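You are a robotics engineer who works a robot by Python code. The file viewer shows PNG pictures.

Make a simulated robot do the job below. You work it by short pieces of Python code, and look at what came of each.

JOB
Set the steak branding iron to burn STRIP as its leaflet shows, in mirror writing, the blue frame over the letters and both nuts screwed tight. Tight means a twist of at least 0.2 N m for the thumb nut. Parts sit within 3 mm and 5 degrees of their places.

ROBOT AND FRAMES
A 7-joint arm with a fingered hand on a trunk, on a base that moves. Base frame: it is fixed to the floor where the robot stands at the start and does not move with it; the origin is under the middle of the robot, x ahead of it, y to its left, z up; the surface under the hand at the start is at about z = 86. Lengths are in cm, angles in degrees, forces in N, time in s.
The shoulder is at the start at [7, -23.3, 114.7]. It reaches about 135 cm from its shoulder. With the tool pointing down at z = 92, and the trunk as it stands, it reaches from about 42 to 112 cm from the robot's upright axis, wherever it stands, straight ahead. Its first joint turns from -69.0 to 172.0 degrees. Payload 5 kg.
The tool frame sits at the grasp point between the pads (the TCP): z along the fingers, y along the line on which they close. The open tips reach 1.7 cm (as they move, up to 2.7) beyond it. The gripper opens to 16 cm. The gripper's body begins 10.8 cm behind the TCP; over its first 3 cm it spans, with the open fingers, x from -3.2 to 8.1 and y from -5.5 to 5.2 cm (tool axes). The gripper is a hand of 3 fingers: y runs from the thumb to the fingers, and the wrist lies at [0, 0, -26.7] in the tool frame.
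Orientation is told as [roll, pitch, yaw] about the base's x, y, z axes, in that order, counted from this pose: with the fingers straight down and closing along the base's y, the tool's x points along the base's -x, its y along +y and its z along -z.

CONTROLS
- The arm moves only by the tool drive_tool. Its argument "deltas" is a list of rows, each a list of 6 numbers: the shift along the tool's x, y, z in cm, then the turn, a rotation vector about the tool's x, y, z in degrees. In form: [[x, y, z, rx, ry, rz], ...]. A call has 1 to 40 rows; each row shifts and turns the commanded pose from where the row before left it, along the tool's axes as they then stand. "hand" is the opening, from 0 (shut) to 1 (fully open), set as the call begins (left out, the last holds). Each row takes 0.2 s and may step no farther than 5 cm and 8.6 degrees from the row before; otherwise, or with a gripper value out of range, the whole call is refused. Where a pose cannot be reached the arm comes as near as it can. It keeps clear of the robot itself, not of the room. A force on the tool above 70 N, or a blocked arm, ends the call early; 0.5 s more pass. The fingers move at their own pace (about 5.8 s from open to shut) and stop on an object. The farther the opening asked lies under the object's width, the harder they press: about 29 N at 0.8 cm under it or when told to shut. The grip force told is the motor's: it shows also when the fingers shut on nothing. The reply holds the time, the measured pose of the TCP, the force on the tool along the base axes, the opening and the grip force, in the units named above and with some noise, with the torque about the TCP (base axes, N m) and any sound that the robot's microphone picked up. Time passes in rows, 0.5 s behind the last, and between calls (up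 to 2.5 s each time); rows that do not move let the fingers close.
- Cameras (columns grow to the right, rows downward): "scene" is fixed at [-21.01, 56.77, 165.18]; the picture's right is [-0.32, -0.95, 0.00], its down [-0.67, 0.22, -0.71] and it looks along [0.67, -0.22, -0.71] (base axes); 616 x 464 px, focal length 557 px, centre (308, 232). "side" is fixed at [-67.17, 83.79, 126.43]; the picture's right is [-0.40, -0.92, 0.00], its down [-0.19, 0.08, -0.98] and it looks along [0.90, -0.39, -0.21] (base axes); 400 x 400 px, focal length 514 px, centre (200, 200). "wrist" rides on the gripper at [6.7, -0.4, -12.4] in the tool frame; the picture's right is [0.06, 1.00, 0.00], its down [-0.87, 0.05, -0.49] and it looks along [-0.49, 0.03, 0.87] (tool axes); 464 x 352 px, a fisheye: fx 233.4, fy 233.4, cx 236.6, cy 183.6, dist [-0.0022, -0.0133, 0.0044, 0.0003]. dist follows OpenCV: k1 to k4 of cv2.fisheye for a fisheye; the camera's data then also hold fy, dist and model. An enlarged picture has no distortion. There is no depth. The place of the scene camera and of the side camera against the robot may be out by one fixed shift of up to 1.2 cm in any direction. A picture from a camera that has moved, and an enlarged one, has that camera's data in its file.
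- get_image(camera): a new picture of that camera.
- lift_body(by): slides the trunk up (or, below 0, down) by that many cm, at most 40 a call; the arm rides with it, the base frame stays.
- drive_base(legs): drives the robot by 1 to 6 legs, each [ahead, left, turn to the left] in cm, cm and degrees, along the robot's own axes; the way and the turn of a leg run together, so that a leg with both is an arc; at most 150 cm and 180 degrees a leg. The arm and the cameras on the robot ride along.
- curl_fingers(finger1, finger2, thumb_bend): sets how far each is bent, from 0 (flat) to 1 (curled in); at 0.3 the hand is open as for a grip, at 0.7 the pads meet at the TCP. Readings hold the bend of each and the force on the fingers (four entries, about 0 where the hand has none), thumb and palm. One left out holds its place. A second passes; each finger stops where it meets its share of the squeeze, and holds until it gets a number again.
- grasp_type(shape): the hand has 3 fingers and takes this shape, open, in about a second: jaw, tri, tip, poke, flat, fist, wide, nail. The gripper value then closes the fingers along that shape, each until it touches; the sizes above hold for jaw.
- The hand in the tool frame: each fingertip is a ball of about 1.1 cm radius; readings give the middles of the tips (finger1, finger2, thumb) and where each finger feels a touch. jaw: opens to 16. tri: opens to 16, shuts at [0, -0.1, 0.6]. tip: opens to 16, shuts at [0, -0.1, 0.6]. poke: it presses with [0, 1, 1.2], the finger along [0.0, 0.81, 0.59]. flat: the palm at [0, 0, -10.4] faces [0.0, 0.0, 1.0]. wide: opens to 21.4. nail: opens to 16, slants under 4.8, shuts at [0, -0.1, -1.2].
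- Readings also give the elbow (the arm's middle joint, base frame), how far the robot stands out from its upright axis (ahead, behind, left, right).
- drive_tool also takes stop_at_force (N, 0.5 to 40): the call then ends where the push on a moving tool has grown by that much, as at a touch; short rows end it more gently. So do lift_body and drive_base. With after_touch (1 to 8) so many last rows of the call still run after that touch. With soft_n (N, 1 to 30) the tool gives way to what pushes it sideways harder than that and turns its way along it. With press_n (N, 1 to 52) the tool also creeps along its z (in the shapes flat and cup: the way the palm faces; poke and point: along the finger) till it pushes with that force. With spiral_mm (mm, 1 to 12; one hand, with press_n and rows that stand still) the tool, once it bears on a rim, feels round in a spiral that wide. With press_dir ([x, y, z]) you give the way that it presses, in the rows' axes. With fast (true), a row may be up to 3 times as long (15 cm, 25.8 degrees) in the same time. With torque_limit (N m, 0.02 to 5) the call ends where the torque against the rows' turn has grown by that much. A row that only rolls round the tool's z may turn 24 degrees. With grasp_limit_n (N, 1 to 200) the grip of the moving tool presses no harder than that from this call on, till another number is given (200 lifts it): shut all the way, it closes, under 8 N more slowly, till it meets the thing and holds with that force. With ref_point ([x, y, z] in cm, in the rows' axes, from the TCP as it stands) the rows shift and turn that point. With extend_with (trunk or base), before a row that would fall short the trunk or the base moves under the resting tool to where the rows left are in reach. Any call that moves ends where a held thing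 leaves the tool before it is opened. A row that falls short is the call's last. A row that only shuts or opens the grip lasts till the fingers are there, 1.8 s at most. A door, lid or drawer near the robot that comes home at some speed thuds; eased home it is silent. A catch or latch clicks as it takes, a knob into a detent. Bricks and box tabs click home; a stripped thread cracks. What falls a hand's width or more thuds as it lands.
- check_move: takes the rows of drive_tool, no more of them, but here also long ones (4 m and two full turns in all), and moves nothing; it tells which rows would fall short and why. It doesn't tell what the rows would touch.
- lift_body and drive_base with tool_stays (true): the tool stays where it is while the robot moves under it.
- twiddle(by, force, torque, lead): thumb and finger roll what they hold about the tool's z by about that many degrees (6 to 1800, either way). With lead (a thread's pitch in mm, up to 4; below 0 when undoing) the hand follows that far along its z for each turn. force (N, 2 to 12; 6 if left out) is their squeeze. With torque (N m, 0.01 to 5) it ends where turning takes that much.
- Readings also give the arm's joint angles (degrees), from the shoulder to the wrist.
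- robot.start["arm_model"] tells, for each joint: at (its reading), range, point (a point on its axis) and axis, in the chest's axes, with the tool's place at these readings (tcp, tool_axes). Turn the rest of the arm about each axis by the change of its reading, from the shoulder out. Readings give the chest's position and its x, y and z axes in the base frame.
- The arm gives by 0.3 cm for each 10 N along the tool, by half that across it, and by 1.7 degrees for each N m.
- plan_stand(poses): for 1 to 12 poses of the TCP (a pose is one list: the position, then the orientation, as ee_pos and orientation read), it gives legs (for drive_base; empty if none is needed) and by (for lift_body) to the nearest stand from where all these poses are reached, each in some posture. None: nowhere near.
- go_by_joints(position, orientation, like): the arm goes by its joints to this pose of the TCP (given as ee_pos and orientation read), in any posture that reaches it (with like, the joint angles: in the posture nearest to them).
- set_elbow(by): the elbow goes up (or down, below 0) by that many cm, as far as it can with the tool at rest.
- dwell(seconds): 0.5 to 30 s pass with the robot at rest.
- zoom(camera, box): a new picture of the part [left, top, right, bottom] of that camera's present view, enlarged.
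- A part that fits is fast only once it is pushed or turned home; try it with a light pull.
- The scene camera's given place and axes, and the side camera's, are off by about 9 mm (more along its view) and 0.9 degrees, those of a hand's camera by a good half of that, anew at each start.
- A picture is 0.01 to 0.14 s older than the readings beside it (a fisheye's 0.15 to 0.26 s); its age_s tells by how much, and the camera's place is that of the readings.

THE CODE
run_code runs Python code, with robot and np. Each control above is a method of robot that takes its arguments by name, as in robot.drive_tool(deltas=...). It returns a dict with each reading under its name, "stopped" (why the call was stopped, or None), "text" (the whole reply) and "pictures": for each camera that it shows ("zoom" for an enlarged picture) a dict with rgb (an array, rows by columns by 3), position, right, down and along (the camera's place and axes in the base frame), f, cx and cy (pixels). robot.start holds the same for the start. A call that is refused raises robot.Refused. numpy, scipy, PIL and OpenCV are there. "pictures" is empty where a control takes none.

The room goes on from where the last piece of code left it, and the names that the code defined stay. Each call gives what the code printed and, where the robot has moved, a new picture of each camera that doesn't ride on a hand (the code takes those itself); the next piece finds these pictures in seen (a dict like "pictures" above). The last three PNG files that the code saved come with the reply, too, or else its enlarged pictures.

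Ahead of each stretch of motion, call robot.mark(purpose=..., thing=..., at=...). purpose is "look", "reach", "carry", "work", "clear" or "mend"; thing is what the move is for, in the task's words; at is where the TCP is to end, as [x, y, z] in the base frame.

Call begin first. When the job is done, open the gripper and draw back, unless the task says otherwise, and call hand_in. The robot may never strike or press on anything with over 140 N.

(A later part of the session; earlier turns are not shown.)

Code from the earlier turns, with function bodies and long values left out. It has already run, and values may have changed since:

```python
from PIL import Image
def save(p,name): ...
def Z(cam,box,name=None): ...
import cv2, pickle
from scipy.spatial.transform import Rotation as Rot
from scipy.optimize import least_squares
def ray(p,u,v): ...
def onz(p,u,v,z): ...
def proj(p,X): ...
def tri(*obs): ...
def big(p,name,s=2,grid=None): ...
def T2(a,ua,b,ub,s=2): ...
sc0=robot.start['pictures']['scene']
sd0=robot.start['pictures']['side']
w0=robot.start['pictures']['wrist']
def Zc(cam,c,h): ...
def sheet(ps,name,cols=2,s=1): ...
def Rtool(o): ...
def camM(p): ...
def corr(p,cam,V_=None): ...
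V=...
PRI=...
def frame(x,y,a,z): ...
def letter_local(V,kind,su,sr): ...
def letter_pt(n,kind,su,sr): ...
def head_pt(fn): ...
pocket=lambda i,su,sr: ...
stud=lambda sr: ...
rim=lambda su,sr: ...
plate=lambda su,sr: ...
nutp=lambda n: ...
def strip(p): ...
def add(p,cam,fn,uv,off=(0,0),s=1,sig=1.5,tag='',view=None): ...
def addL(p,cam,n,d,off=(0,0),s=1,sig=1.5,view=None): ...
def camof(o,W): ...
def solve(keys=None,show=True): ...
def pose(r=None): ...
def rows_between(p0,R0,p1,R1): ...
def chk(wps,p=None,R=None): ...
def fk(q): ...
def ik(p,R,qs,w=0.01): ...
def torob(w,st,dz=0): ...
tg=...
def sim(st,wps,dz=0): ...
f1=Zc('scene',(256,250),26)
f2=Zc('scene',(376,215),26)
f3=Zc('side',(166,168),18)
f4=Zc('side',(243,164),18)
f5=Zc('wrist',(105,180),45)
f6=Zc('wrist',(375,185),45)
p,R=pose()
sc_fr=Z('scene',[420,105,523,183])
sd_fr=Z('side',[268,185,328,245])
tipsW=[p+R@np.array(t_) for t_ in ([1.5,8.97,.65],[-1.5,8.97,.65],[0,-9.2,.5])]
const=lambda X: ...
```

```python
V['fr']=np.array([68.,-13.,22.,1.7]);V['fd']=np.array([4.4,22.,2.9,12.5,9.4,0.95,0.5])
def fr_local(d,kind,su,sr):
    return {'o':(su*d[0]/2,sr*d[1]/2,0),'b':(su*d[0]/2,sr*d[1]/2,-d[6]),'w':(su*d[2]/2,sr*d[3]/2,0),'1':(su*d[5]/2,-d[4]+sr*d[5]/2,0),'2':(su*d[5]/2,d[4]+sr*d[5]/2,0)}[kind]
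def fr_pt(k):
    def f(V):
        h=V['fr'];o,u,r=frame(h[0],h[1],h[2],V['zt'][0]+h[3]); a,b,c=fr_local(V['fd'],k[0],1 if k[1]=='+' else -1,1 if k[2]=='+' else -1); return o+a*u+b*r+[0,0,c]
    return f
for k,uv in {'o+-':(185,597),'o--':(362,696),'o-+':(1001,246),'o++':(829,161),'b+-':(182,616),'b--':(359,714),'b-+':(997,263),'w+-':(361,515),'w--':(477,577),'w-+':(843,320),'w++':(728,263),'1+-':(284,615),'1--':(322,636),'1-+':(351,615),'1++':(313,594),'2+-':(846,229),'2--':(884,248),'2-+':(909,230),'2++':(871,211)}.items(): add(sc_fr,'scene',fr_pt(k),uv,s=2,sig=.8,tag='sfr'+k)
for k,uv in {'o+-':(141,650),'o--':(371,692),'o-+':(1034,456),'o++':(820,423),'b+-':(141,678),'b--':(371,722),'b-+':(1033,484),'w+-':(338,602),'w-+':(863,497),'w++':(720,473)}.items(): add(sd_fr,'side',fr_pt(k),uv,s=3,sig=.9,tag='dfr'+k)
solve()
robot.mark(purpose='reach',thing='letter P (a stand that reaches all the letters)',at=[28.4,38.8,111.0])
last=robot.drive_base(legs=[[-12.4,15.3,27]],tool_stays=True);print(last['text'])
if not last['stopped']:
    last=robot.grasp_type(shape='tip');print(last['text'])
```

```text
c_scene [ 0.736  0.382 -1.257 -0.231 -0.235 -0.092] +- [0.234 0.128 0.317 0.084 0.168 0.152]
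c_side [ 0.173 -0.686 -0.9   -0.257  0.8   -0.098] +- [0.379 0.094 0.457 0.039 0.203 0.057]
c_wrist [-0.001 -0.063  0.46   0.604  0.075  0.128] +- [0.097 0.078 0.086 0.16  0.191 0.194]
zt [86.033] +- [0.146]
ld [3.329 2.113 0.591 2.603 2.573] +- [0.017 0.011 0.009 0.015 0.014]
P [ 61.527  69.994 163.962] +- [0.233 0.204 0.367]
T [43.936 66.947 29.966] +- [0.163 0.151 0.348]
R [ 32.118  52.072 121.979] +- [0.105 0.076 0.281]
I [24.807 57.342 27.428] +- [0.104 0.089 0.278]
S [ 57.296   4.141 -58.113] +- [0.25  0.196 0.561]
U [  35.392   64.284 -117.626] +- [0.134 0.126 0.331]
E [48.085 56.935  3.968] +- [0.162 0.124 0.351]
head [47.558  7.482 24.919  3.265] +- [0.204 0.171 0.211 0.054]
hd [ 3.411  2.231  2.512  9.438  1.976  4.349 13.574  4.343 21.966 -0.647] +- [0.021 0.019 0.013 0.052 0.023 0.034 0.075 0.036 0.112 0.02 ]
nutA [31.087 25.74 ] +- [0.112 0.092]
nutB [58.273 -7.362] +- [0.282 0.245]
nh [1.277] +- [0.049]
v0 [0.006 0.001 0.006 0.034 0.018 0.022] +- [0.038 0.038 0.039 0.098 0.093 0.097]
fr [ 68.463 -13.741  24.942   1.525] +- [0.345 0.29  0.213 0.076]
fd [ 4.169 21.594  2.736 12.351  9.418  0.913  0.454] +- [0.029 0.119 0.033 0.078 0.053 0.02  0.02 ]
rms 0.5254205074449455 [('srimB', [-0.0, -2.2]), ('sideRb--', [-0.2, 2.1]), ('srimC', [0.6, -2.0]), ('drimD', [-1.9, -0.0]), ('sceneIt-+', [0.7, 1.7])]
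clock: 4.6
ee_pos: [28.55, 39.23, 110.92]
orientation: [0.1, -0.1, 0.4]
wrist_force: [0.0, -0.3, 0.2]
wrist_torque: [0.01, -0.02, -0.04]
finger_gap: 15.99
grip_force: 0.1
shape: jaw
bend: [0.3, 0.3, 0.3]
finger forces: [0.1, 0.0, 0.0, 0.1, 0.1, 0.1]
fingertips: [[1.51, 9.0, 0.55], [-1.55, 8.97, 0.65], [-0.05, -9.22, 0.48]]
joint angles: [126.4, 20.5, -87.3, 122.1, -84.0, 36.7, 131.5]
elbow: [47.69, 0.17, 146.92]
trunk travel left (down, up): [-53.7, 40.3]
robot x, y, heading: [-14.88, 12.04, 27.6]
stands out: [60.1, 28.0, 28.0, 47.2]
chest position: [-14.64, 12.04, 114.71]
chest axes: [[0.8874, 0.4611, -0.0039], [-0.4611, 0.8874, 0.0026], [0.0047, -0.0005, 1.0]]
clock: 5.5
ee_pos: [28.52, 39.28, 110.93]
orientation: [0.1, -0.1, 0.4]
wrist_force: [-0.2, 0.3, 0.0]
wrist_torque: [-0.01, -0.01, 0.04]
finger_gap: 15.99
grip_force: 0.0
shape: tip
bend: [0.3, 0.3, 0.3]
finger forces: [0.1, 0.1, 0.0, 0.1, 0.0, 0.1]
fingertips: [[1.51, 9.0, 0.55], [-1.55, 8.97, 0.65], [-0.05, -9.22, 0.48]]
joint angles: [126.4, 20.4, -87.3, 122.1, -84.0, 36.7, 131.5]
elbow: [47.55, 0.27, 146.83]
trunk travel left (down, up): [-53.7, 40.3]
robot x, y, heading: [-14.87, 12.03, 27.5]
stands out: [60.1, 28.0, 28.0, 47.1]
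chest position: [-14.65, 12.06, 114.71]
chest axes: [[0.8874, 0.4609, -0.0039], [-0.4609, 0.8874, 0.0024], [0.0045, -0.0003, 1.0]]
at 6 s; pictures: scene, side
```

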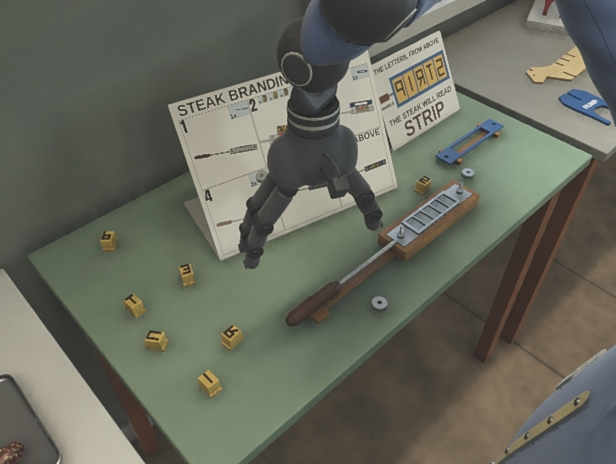

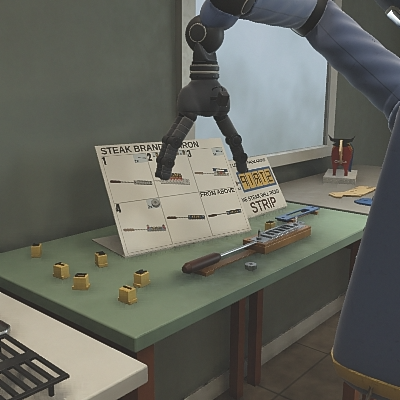

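```python
from scipy.ndimage import map_coordinates, gaussian_filter
def rect(a,b,z,c=(0,0)):
    q=[np.array([c[0]+s*a/2,c[1]+t*b/2,z]) for s,t in((1,1),(1,-1),(-1,-1),(-1,1))]
    return [(q[i],q[(i+1)%4]) for i in range(4)]
def verts(a,b,z0,z1,c=(0,0)): return [(np.array([c[0]+s*a/2,c[1]+t*b/2,z0]),np.array([c[0]+s*a/2,c[1]+t*b/2,z1])) for s in(1,-1) for t in(1,-1)]
def box(a,b,z0,z1,c=(0,0)): return (np.array([c[0]-a/2,c[1]-b/2,z0]),np.array([c[0]+a/2,c[1]+b/2,z1]))
def circ(r,z,c=(0,0),n=24):
    q=[np.array([c[0]+r*np.cos(a),c[1]+r*np.sin(a),z]) for a in np.arange(n)*2*np.pi/n]
    return [(q[i],q[(i+1)%n]) for i in range(n)]
def mk(edges,boxes,step=0.1,trim=0.1):
    Pn=[];Tn=[];Id=[]
    for i,(a,b) in enumerate(edges):
        a=np.array(a,float);b=np.array(b,float);L=np.linalg.norm(b-a);t=(b-a)/L
        ss=np.arange(trim,L-trim+1e-6,step) if L>0.45 else [L/2]
        for s in ss: Pn.append(a+t*s);Tn.append(t);Id.append(i)
    return dict(P=np.array(Pn),T=np.array(Tn),id=np.array(Id),boxes=boxes)
def letter_model(L=3.32,W=2.1,hf=0.59,Lb=2.6,H=2.57):
    E=rect(L,W,0)+rect(Lb,W,H)+verts(L,W,0,hf)+verts(Lb,W,hf,H)
    for s in(1,-1):
        E+=[((s*L/2,-W/2,hf),(s*L/2,W/2,hf)),((s*Lb/2,-W/2,hf),(s*Lb/2,W/2,hf))]+[((s*L/2,t*W/2,hf),(s*Lb/2,t*W/2,hf)) for t in(1,-1)]
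    return mk(E,[box(L,W,0,hf),box(Lb,W,0,H),box(Lb-.3,W-.3,0,H+.15),box(2.15,1.75,0,3.05)])
LM=letter_model()
def visible(model,Rm,tm,cam,spheres=(),other=()):
    X=model['P']@Rm.T+tm; vis=np.ones(len(X),bool)
    for (mdl,R_,t_) in [(model,Rm,tm)]+list(other):
        Pl=(X-t_)@R_; c=R_.T@(cam-t_); D=c-Pl; D/=np.linalg.norm(D,axis=1)[:,None]; D[abs(D)<1e-9]=1e-9
        for lo,hi in mdl['boxes']:
            a=(lo+.004-Pl)/D;b=(hi-.004-Pl)/D; t0=np.minimum(a,b).max(1);t1=np.maximum(a,b).min(1)
            vis&=~((t1>np.maximum(t0,0)))
    D=cam-X;D/=np.linalg.norm(D,axis=1)[:,None]
    for c,r in spheres:
        s=np.maximum(((c-X)*D).sum(1),0); vis&=np.linalg.norm(X+D*s[:,None]-c,axis=1)>r
    return vis
def hand_spheres(r=None):
    r=r or last;p,R=pose(r);S=[]
    for t_ in r['fingertips']:
        for h in np.arange(0,9,.5): S.append((p+R@(np.array(t_)+[0,np.sign(t_[1])*max(0,h-3)*.5,-h]),1.25 if h<1.5 else 1.7))
    return S
def find_edges(pic,cam,model,Rm,tm,rng,spheres=(),other=(),thr=1.5):
    if '_g' not in pic: pic['_g']=gaussian_filter(np.asarray(pic['rgb']).astype(float),(1,1,0))
    G=pic['_g'];h,w=G.shape[:2]
    X=model['P']@Rm.T+tm; uv=proj(cam,X); t=proj(cam,X+0.01*model['T']@Rm.T)-uv; t/=np.linalg.norm(t,axis=1)[:,None]+1e-12; n=np.stack([-t[:,1],t[:,0]],1)
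    ok=visible(model,Rm,tm,cam['position'],spheres,other)&(uv[:,0]>4)&(uv[:,0]<w-4)&(uv[:,1]>4)&(uv[:,1]<h-4)
    idx=np.where(ok)[0]
    if len(idx)==0: return idx,np.zeros((0,2)),np.zeros((0,2))
    s=np.arange(-rng-1,rng+1.01,.5); prof=0
    for dt in(-2,0,2):
        Q=uv[idx,None,:]+s[None,:,None]*n[idx,None,:]+dt*t[idx,None,:]-.5
        prof=prof+np.stack([map_coordinates(G[:,:,c],[Q[...,1],Q[...,0]],order=1,mode='nearest') for c in range(3)],-1)/3
    g=np.linalg.norm(prof[:,2:]-prof[:,:-2],axis=-1);s=s[1:-1]
    pk_=(g[:,1:-1]>=g[:,2:])&(g[:,1:-1]>=g[:,:-2])
    sc=np.sqrt(g[:,1:-1])*pk_*np.exp(-.5*(s[1:-1]/(0.8*rng))**2); j=sc.argmax(1)+1; k=np.arange(len(idx))
    a,b,c=g[k,j-1],g[k,j],g[k,j+1]; d=s[j]+.5*.5*(a-c)/np.minimum(a-2*b+c,-1e-6); good=(b>thr)&(sc.max(1)>0)
    return idx[good],(uv[idx]+d[:,None]*n[idx])[good],n[idx][good]
def Rz(a): return Rot.from_euler('z',a,degrees=True).as_matrix()
def x2R(x): return Rot.from_rotvec(np.radians([x[4],x[5],0])).as_matrix()@Rz(x[3])
def fit(views,model,x0,sig,spheres=(),other=(),rngs=(14,9,5,3,2.5),thr=1.5):
    # x = x,y,z,yaw,tilt about base x,tilt about base y
    x0=np.array(x0,float);x=x0.copy();sig=np.array(sig,float)
    for rng in rngs:
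        M=[find_edges(pic,cam,model,x2R(x),x[:3],rng,spheres,other,thr) for pic,cam in views]
        def res(x):
            return np.concatenate([((proj(cam,model['P'][i]@x2R(x).T+x[:3])-q)*n).sum(1)/3 for (pic,cam),(i,q,n) in zip(views,M) if len(i)])
        for it in range(4):
            w_=1/np.sqrt(1+(res(x)*3/max(.7,rng/4))**2)
            s=least_squares(lambda x:np.r_[res(x)*w_,(x-x0)/sig],x);x=s.x
    r=res(x)*3
    return x,dict(n=len(r),med=round(float(np.median(abs(r))),2),sd=np.sqrt(np.diag(np.linalg.inv(s.jac.T@s.jac))).round(3),M=M)
def draw(pic,cam,items,spheres=(),s=1):
    im=np.asarray(pic['rgb']).astype(np.uint8).copy()
    if s!=1: im=cv2.resize(im,None,fx=s,fy=s,interpolation=cv2.INTER_CUBIC)
    for j,(model,x) in enumerate(items):
        v=visible(model,x2R(x),np.array(x[:3]),cam['position'],spheres,[(m,x2R(y),np.array(y[:3])) for i,(m,y) in enumerate(items) if i!=j])
        for u in proj(cam,model['P'][v]@x2R(x).T+x[:3]) if v.any() else []:
            if abs(u).max()<5000: cv2.circle(im,(int(u[0]*s),int(u[1]*s)),1,[(255,0,0),(0,255,255),(255,0,255)][j%3],-1)
    return im
def zoom_at(cam,X,rad):
    p0=robot.get_image(camera=cam)['pictures'][cam]; c=corr(p0,cam); uv=proj(c,np.array(X,float))[0]; h=rad/np.linalg.norm(np.array(X)-c['position'])*p0['f']
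    H,W=p0['rgb'].shape[:2]; a={'scene':616/464,'side':1,'wrist':1}[cam]
    u=np.clip(uv[0],h*a,W-h*a);v=np.clip(uv[1],h,H-h)
    z=Z(cam,[float(u-h*a),float(v-h),float(u+h*a),float(v+h)]); return z,corr(z,cam)
ims=[]
for n in 'RIE':
    x0=[*V[n][:2],V['zt'][0],V[n][2],0,0]
    v=zoom_at('wrist',np.array(x0[:3])+[0,0,1.3],4)
    x,info=fit([v],LM,x0,[1,1,.001,5,.01,.01]); print(n,x-x0,info['n'],info['med'],v[0]['position'],v[0]['along'])
    ims.append(draw(*v,[(LM,x)]))
sheet(ims,'a.png',3)
r=robot.get_image(camera='wrist');print(r.keys())
```

```text
R [-0.099  0.004  0.    -0.244  0.     0.   ] 232 0.43 [ 21.87  38.7  123.46] [ 0.491  0.034 -0.87 ]
I [-0.098 -0.01   0.    -0.3   -0.     0.   ] 230 0.13 [ 21.87  38.7  123.46] [ 0.491  0.034 -0.87 ]
E [-0.096 -0.018  0.    -0.201 -0.    -0.   ] 211 0.13 [ 21.87  38.7  123.46] [ 0.491  0.034 -0.87 ]
dict_keys(['stopped', 'text', 'taken', 'pictures'])
at 6 s; pictures: a.png
```

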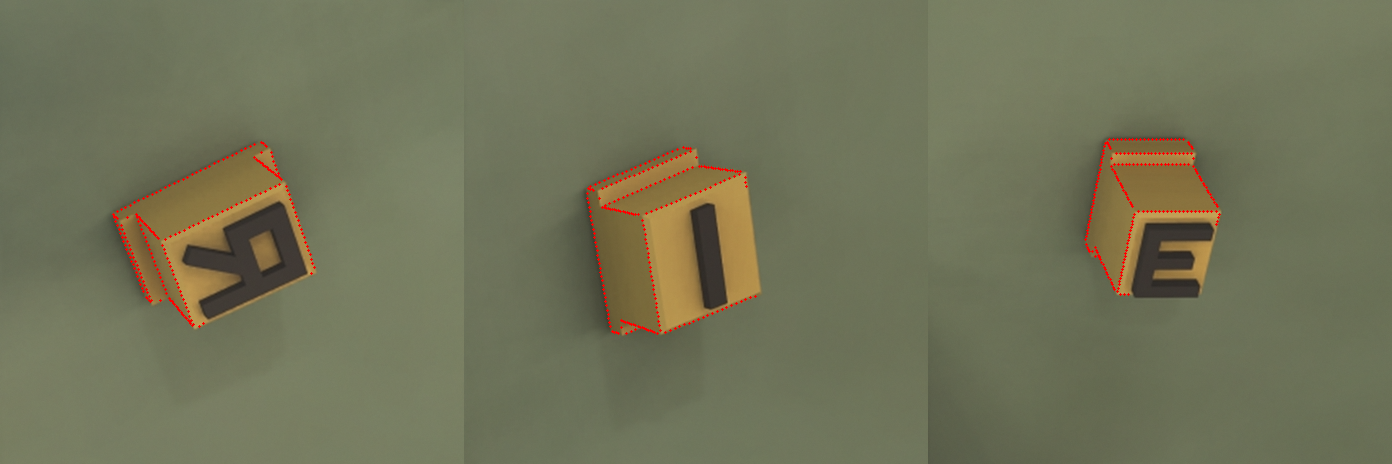

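```python
zs=Z('side',[170,240,330,400]);big(zs,'a.png',2)
zt_=Z('scene',[0,130,266,330]);big(zt_,'b.png',2)
scc=corr(sc0,'scene');sdc=corr(sd0,'side')
print(T2(scc,(168,104),sdc,(95,146),1),T2(scc,(366,50),sdc,(222,140),1),T2(scc,(440,31),sdc,(266,155),1))
for uv in [(28,257),(220,259),(397,188),(392,152),(459,110),(185,204)]: X=onz(scc,*uv,86);print(uv,X,X[:2]@[.906,.423])
for y in (254,258,265):
    chk([[40,60,104,0,0,90],[53,69,97,0,0,200],[61.5,70,94,0,0,y],[61.5,70,88,0,0,y]])
chk([[40,60,104,0,0,30],[61.5,70,94,0,0,78],[61.5,70,88,0,0,78],[45,62,97,0,0,30],[38,40,98,0,0,-20],[45.4,12,95,0,0,-61],[45.4,12,90,0,0,-66]]);
```

```text
(array([ 65.441,  53.387, 112.513]), [0.04, 0.04]) (array([ 73.792,  12.357, 111.847]), [0.27, 0.27]) (array([ 91.591, -14.869, 103.777]), [0.08, 0.08])
(28, 257) [63.41  85.412 86.   ] 93.57884192363639
(220, 259) [51.245 50.247 86.   ] 67.68236050456362
(397, 188) [59.653  9.145 86.   ] 57.91402796937858
(392, 152) [71.856  4.841 86.   ] 67.14905623218347
(459, 110) [ 82.715 -18.866  86.   ] 66.95995404526114
(185, 204) [69.046 54.068 86.   ] 85.42625814171741
every row is in reach
fingertips at the last pose, as now bent (base frame): [[70.5, 68.9, 87.6], [69.7, 66.0, 87.6], [52.6, 72.4, 87.7]]
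every row is in reach
fingertips at the last pose, as now bent (base frame): [[70.6, 69.5, 87.6], [70.0, 66.6, 87.6], [52.5, 71.8, 87.7]]
every row is in reach
fingertips at the last pose, as now bent (base frame): [[70.6, 70.6, 87.6], [70.3, 67.6, 87.6], [52.3, 70.7, 87.7]]
every row is in reach
fingertips at the last pose, as now bent (base frame): [[52.9, 16.9, 89.6], [54.2, 14.2, 89.6], [36.9, 8.2, 89.7]]
at 6 s; pictures: scene, side, a.png, b.png
```

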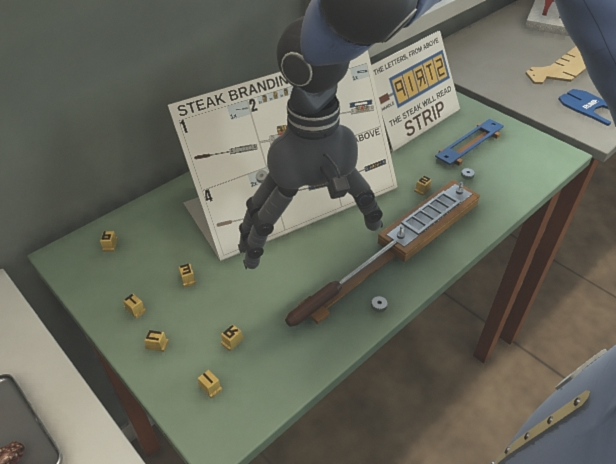

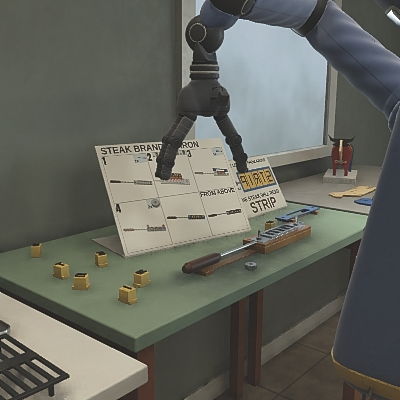

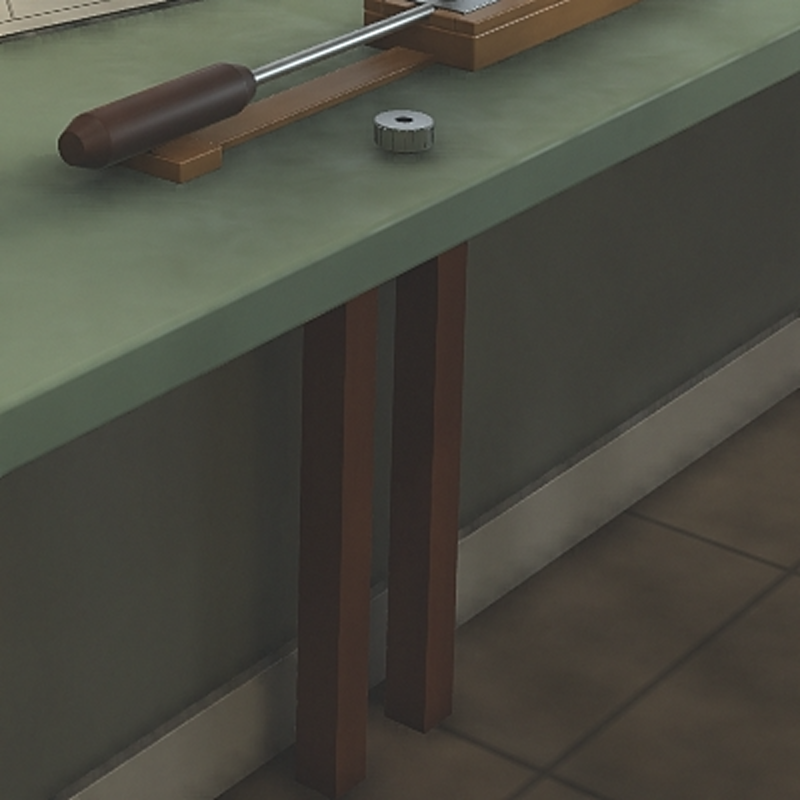

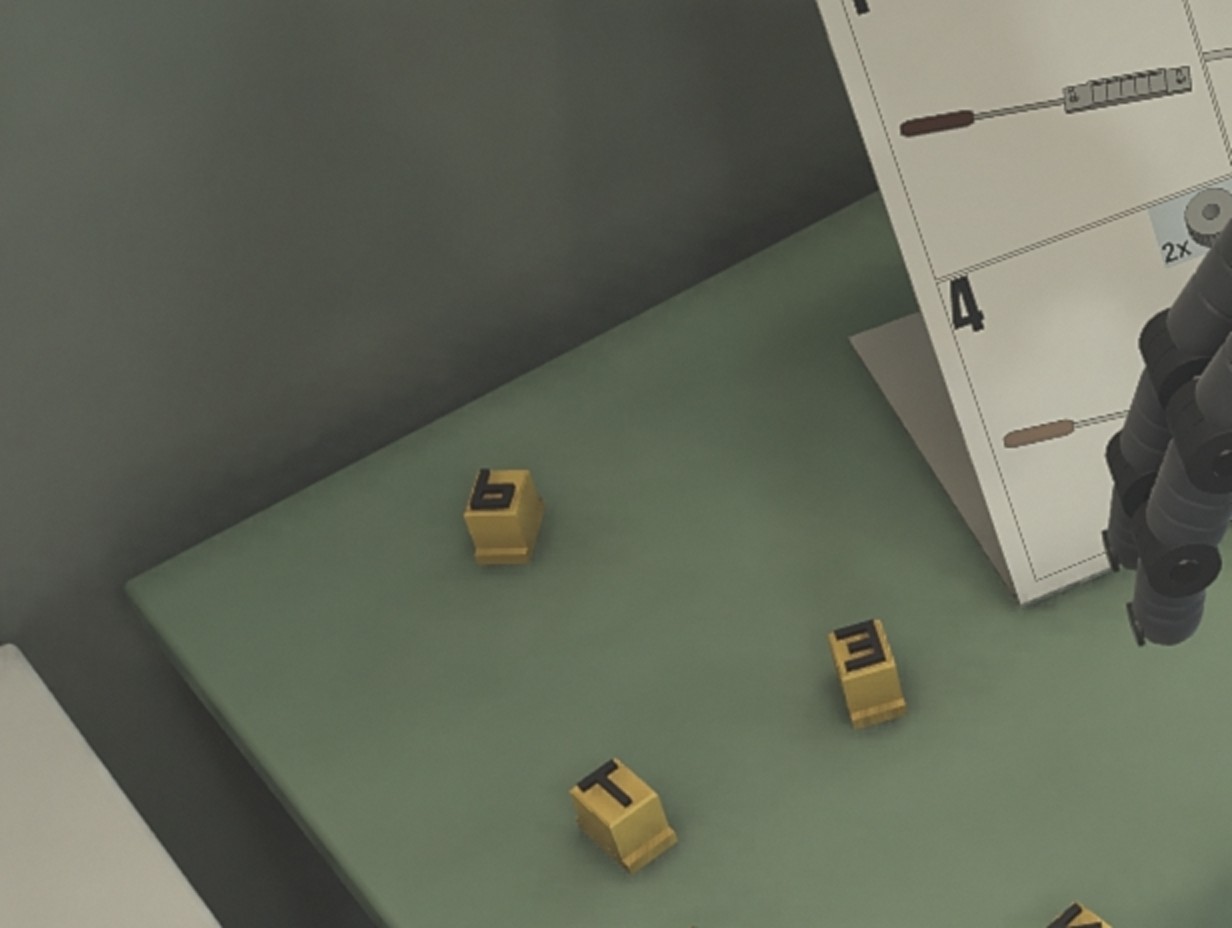

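```python
c=corr(zs,'side')
for uv in [(465,622),(795,385),(230,790)]:
    X=onz(c,uv[0]/2,uv[1]/2,0);print(X,X[:2]@[.906,.423])
zh=Z('side',[110,0,300,190]);big(zh,'a.png',2)
ch=corr(zh,'side');p,R=pose()
for h in (0,10,16,26.7): print(h,proj(ch,p+[0,0,h])*2,proj(ch,p+[0,0,h]+5*ch['right'])*2)
zw=Z('scene',[380,0,580,150]);big(zw,'b.png',1.5)
```

```text
[120.881 -35.152   0.   ] 94.64888898785772
[150.078 -96.672   0.   ] 95.07848064942226
[105.674  -2.948   0.   ] 94.49300329504621
0 [[393.117 710.427]] [[494.058 710.427]]
10 [[394.35  506.504]] [[497.324 506.504]]
16 [[395.114 380.16 ]] [[499.347 380.16 ]]
26.7 [[396.524 147.003]] [[503.082 147.003]]
at 6 s; pictures: a.png, b.png
```

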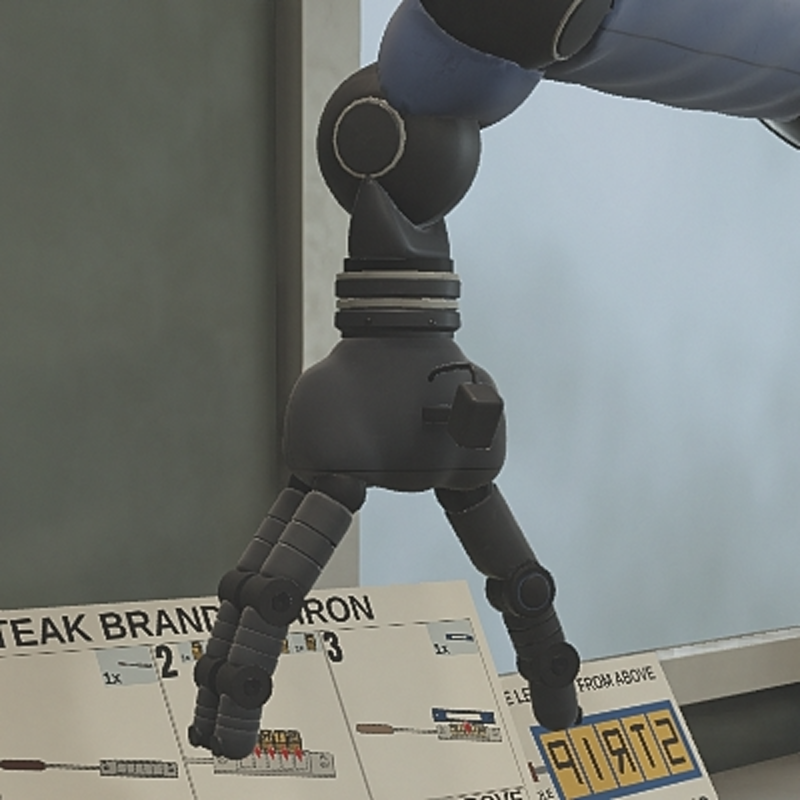

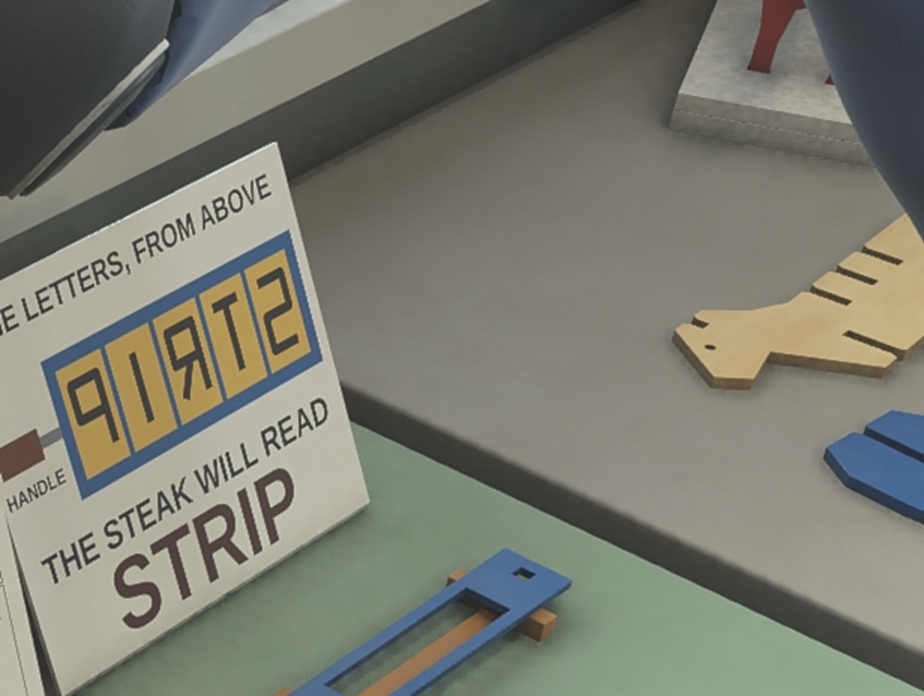

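```python
from scipy.interpolate import CubicSpline, PchipInterpolator
CMD=np.array([28.52,39.28,110.93,0.1,-0.1,0.4])   # commanded pose, yaw unwrapped
def brief(r):
    print('stop:',r['stopped'],'| t',r['clock'],'pos',r['ee_pos'],'ori',r['orientation'],'F',r['wrist_force'],'T',r['wrist_torque'],'gap',r['finger_gap'],'grip',r['grip_force'],'ff',r['finger forces'],'\n  tips',r['fingertips'],'q',r['joint angles'],'cmd',CMD.round(2))
    ex={k:v for k,v in r.items() if k not in robot.start and k!='pictures'}
    if ex: print('  ',ex)
def path(wps,v=4.0,w=8.0,acc=1.3,start=None,nmin=1):
    W=np.vstack([CMD if start is None else start]+[np.array(a,float) for a in wps])
    d=np.maximum(np.linalg.norm(np.diff(W[:,:3],axis=0),axis=1),np.linalg.norm(np.diff(W[:,3:],axis=0),axis=1)*v/w)+1e-6
    s=np.r_[0,np.cumsum(d)];f=PchipInterpolator(s,W);S=np.linspace(0,s[-1],1500);Q=f(S)
    c=np.r_[0,np.cumsum(np.maximum(np.linalg.norm(np.diff(Q[:,:3],axis=0),axis=1),np.linalg.norm(np.diff(Q[:,3:],axis=0),axis=1)*v/w))]
    n=nmin
    while True:
        k=np.arange(n);st=np.minimum(v,acc*np.minimum(k+.7,n-k-.4))
        if st.sum()>=c[-1]: break
        n+=1
    out=f(np.interp(np.cumsum(st)/st.sum()*c[-1],c,S));out[-1]=W[-1];return out
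def torows(poses,start=None):
    a=CMD if start is None else start;rows=[]
    for b in poses: rows.append([round(float(x),4) for x in rows_between(a[:3],Rtool(a[3:]),np.array(b[:3]),Rtool(b[3:]))]);a=np.array(b)
    return rows
def resync():
    global CMD
    o=np.array(last['orientation']);o[2]+=360*np.round((CMD[5]-o[2])/360);CMD=np.r_[last['ee_pos'],o]
def run(poses,**kw):
    global CMD,last
    poses=list(poses)
    for i in range(0,len(poses),40):
        last=robot.drive_tool(deltas=torows(poses[i:i+40]),**kw);CMD=np.array(poses[i:i+40][-1],float)
        if last['stopped']: resync();break
    brief(last);return last
def go(wps,v=4.0,w=8.0,acc=1.3,hold=0,**kw):
    ps=list(path(wps,v,w,acc));return run(ps+[ps[-1]]*hold,**kw)
wp=[[42,60,104,0,0,140],[61.45,70,93.5,0,0,258]]
ps=path(wp,w=8.4);print(len(ps));r=robot.check_move(deltas=torows(ps));print(r['text'])
if 'every row' in r['text']:
    robot.mark(purpose='reach',thing='letter P',at=[61.45,70,88.7])
    run(ps,hand=4.4/16)
    print(last['pictures'].keys())
    big(robot.get_image(camera='wrist')['pictures']['wrist'],'a.png',2)
    n='P';x0=[*V[n][:2],V['zt'][0],V[n][2],0,0]
    v=zoom_at('wrist',np.array(x0[:3])+[0,0,3],5.5)
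    x,info=fit([v],LM,x0,[1,1,.001,5,.01,.01],hand_spheres()); print(n,x,x-x0,info['n'],info['med'])
    sheet([draw(*v,[(LM,x)],hand_spheres(),2)],'b.png',1)
```

```text
34
every row is in reach
fingertips at the last pose, as now bent (base frame): [[70.5, 69.5, 93.1], [69.9, 66.5, 93.1], [52.4, 71.8, 93.2]]
stop: None | t 13.6 pos [61.53, 69.88, 93.75] ori [0.0, 0.0, -102.1] F [0.7, 0.0, -0.7] T [-0.01, -0.02, 0.0] gap 4.53 grip 0.1 ff [0.0, 0.0, 0.0, 0.0, 0.0, 0.1] 
  tips [[1.45, 3.18, 0.61], [-1.51, 3.14, 0.6], [-0.01, -3.3, 0.45]] q [118.8, -12.7, -139.6, 56.2, -54.3, 52.8, -156.8] cmd [ 61.45  70.    93.5    0.     0.   258.  ]
   {"joints allow a turn about the tool's z of": [350.0, -20.0]}
dict_keys([])
Traceback (most recent call last):
  File "code19", line 44, in <module>
    x,info=fit([v],LM,x0,[1,1,.001,5,.01,.01],hand_spheres()); print(n,x,x-x0,info['n'],info['med'])
           ~~~^^^^^^^^^^^^^^^^^^^^^^^^^^^^^^^^^^^^^^^^^^^^^^^
  File "code16", line 66, in fit
    w_=1/np.sqrt(1+(res(x)*3/max(.7,rng/4))**2)
                    ~~~^^^
  File "code16", line 64, in res
    return np.concatenate([((proj(cam,model['P'][i]@x2R(x).T+x[:3])-q)*n).sum(1)/3 for (pic,cam),(i,q,n) in zip(views,M) if len(i)])
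           ~~~~~~~~~~~~~~^^^^^^^^^^^^^^^^^^^^^^^^^^^^^^^^^^^^^^^^^^^^^^^^^^^^^^^^^^^^^^^^^^^^^^^^^^^^^^^^^^^^^^^^^^^^^^^^^^^^^^^^^^^
ValueError: need at least one array to concatenate
at 14 s; pictures: scene, side, a.png
```

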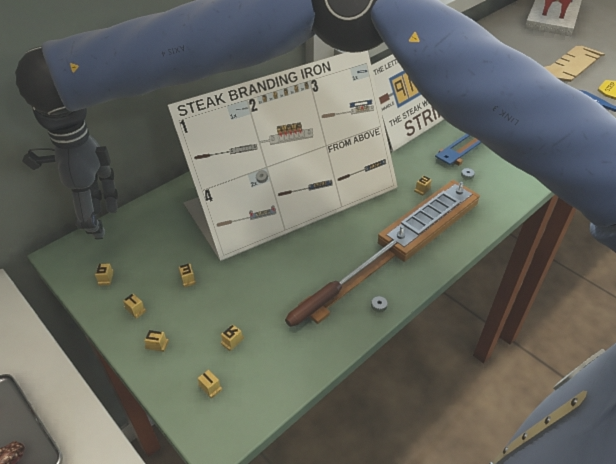

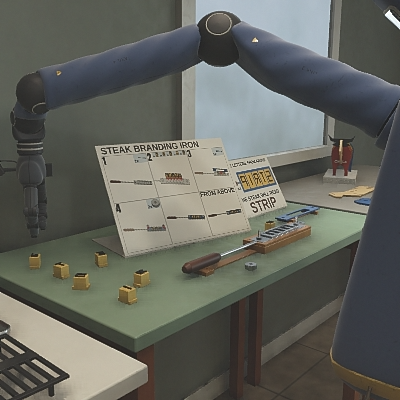

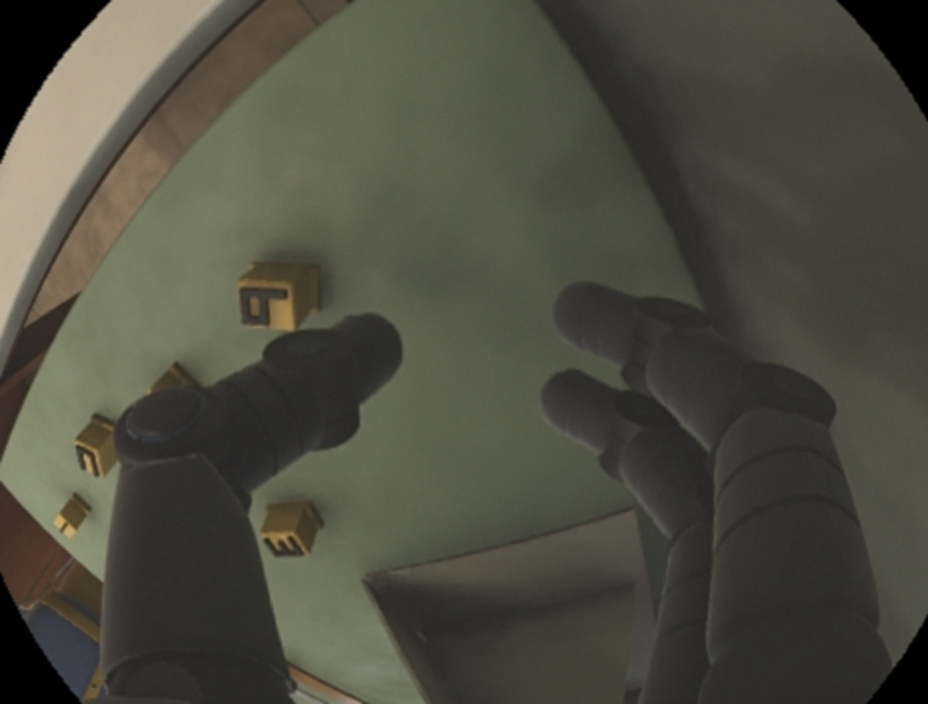

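```python
wc=robot.get_image(camera='wrist')['pictures']['wrist']
X=onz(corr(wc,'wrist'),268/2,307/2,88.8);print(X)
x0=[X[0],X[1],86.03,164,0,0]
v=zoom_at('wrist',np.array(x0[:3])+[0,0,1.5],4);v2=zoom_at('scene',np.array(x0[:3])+[0,0,1.5],5);v3=zoom_at('side',np.array(x0[:3])+[0,0,1.5],5)
ims=[]
for vv in (v,v2,v3):
    x,info=fit([vv],LM,x0,[1,1,.001,10,.01,.01],hand_spheres(),rngs=(20,14,9,5,3,2.5)); print(x,info['n'],info['med'])
    ims.append(cv2.resize(draw(*vv,[(LM,x)],hand_spheres()),None,fx=464/vv[0]['rgb'].shape[0],fy=464/vv[0]['rgb'].shape[0]))
Image.fromarray(np.hstack(ims)).save('a.png')
d=np.abs(gaussian_filter(seen['scene']['rgb'].astype(float),(1,1,0))-gaussian_filter(sc0['rgb'].astype(float),(1,1,0))).sum(2)
Image.fromarray(np.clip(d*3,0,255).astype(np.uint8)).save('b.png')
z=Z('scene',[220,50,400,215]);big(z,'c.png',2)
```

```text
[53.043 71.194 88.8  ]
[ 52.926  71.24   86.03  164.899  -0.     -0.   ] 194 0.23
[ 53.091  71.399  86.03  164.768   0.     -0.   ] 212 0.16
[ 53.089  71.39   86.03  164.596   0.      0.   ] 216 0.18
at 14 s; pictures: a.png, b.png, c.png
```

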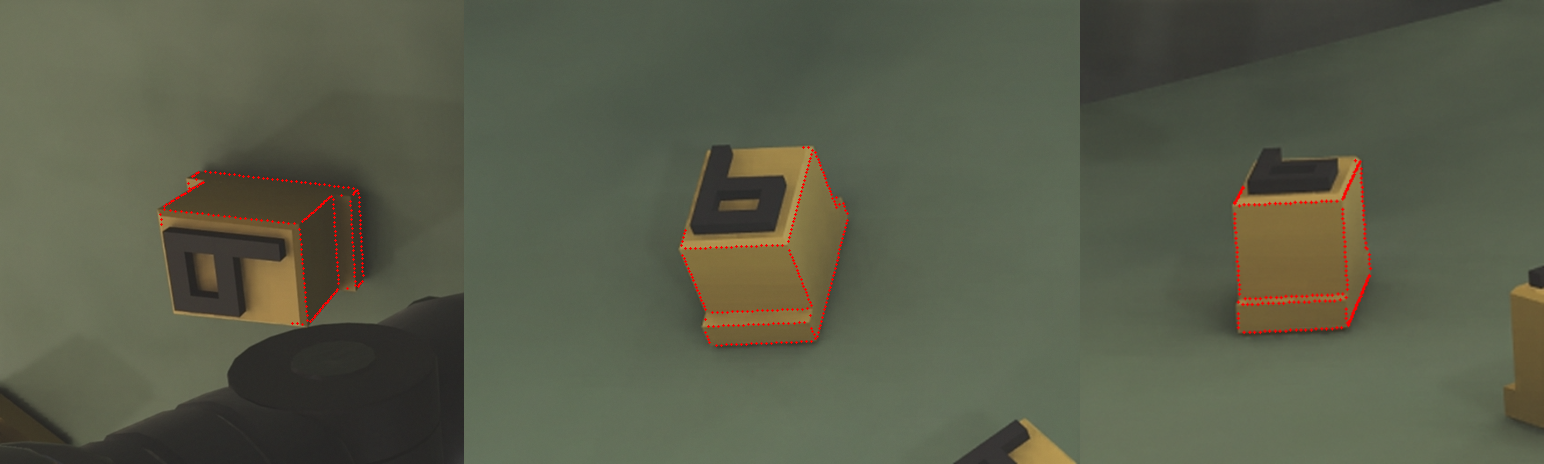

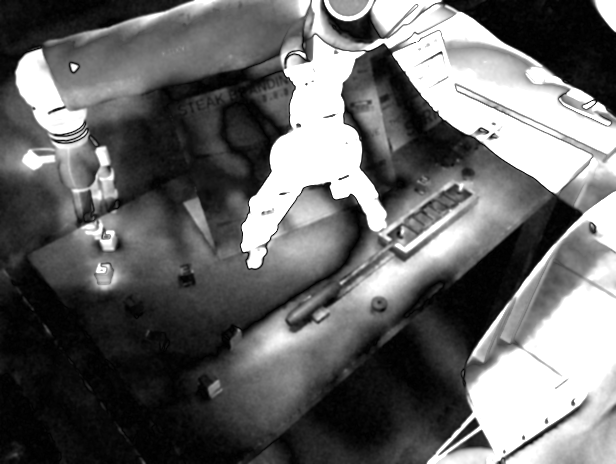

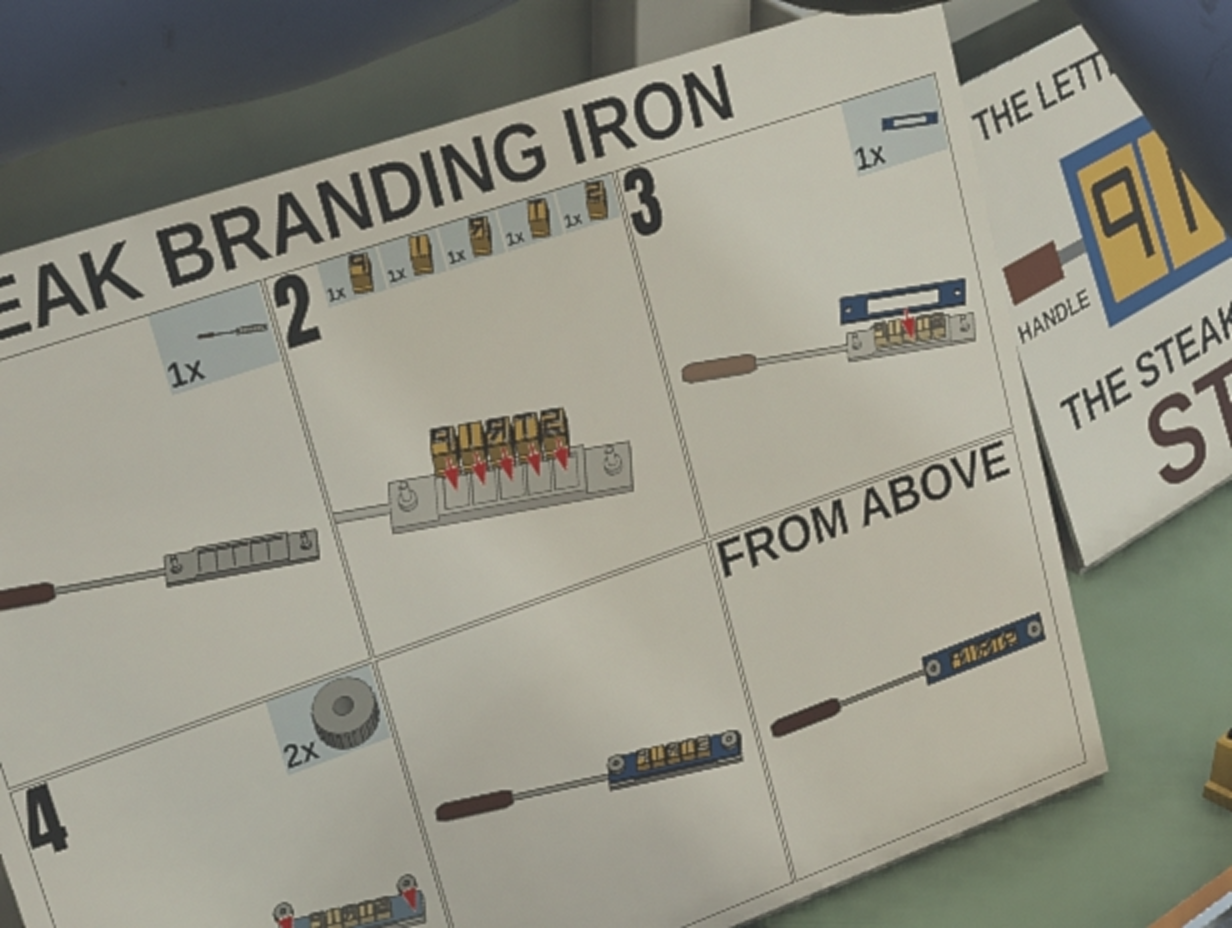

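```python
V['P2']=np.array([53.0,71.3,164.8])
def camtool(pic,r=None):
    p,R=pose(r); return R.T@(pic['position']-p), R.T@camM(pic)
print(camtool(w0,robot.start)[0],camtool(wc)[0],np.degrees(Rot.from_matrix(camtool(w0,robot.start)[1].T@camtool(wc)[1]).as_rotvec()))
p,R=pose()
tz=[zoom_at('wrist',p+R@np.array(t_),2.6) for t_ in last['fingertips']]
def ball_fit(v,c0,r0=1.1):
    pic,cam=v;G=gaussian_filter(pic['rgb'].astype(float),(1,1,0));gr=G[:,:,1]-(G[:,:,0]+G[:,:,2])/2
    raw=pic;d0=c0-cam['position'];D=np.linalg.norm(d0);d0/=D;e1=np.cross(d0,[0,0,1.]);e1/=np.linalg.norm(e1);e2=np.cross(d0,e1);pts=[]
    R_=pose()[1];tl=R_.T@(c0-pose()[0]);out=R_@np.array([0,-np.sign(tl[1])*.5,.86]);out-=d0*(out@d0);out/=np.linalg.norm(out)
    for a in np.radians(np.arange(0,360,4)):
        e=np.cos(a)*e1+np.sin(a)*e2
        if e@out<0.0: continue
        rs=np.linspace(.8,1.45,131);uv=proj(cam,c0+rs[:,None]*e);pr=map_coordinates(G[:,:,1],[uv[:,1]-.5,uv[:,0]-.5],order=1);j=np.argmax(np.gradient(pr));pts.append(uv[j])
    pts=np.array(pts);ds=np.array([ray(cam,*q)[1] for q in pts])
    s=least_squares(lambda x:np.linalg.norm(np.cross(ds,c0+x[0]*e1+x[1]*e2-cam['position']),axis=1)-x[2],[0,0,1.1],loss='soft_l1',f_scale=.02)
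    c=c0+s.x[0]*e1+s.x[1]*e2;return proj(cam,c)[0],R_.T@(c-c0),s.x[2],pts
ims=[];BF=[]
for v_,t_ in zip(tz,last['fingertips']):
    uv,dc,rad,pts=ball_fit(v_,p+R@np.array(t_));print(uv,dc,rad);BF.append(uv)
    im=v_[0]['rgb'].astype(np.uint8).copy()
    for q in list(pts)+[uv]: cv2.circle(im,(int(q[0]),int(q[1])),1,(255,0,0),-1)
    ims.append(im)
EOBS=[]
def lx(n): return lambda W:np.array([*W[n][:2],W['zt'][0],W[n][2],0,0])
def add_edges(v,cam,model,xf,view=None,sph=(),other=(),rngs=(14,9,5,3,2.5),sig=None):
    x,info=fit([v],model,xf(V),sig or [1,1,.3,5,1,1],sph,other,rngs);i,q,n=info['M'][0]
    EOBS.append(dict(p=strip(v[0]),cam=cam,view=view,P=model['P'][i],q=q,n=n,xf=xf))
    if view and view not in V: V[view]=np.zeros(6);PRI[view]=(np.zeros(6),np.array([.04,.04,.04,.1,.1,.1]))
    print(cam,x-xf(V),info['n'],info['med']);return draw(*v,[(model,x)],sph)
add_edges(v,'wrist',LM,lx('P2'),'v1',hand_spheres());add_edges(v2,'scene',LM,lx('P2'));add_edges(v3,'side',LM,lx('P2'))
for n in 'EUI':
    vv=zoom_at('wrist',lx(n)(V)[:3]+[0,0,1.3],3.2);ims.append(add_edges(vv,'wrist',LM,lx(n),'v1',hand_spheres()))
sheet(ims,'a.png',3)
```

```text
[  6.613  -0.478 -12.448] [  6.645  -0.586 -12.36 ] [ 0.055  0.126 -0.124]
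[209.771 233.93 ] [ 0.087 -0.052  0.051] 0.9990647896020926
[219.51 221.58] [0.038 0.01  0.021] 1.010598449808326
[237.865 233.02 ] [ 0.022 -0.092 -0.009] 1.1576008744000383
wrist [ 0.033 -0.003  0.264  0.135 -0.206  0.217] 196 0.09
scene [-0.032  0.076  0.133 -0.025  0.048 -0.109] 212 0.12
side [-0.306  0.135  0.13  -0.16   0.061  0.028] 218 0.19
wrist [-0.15  -0.25   0.08   0.111  0.065 -0.083] 37 0.04
wrist [ 0.015 -0.106  0.259 -0.287  0.029  0.266] 175 0.15
wrist [-0.111 -0.211  0.013  1.472 -0.035 -0.048] 57 0.32
at 14 s; pictures: a.png
```

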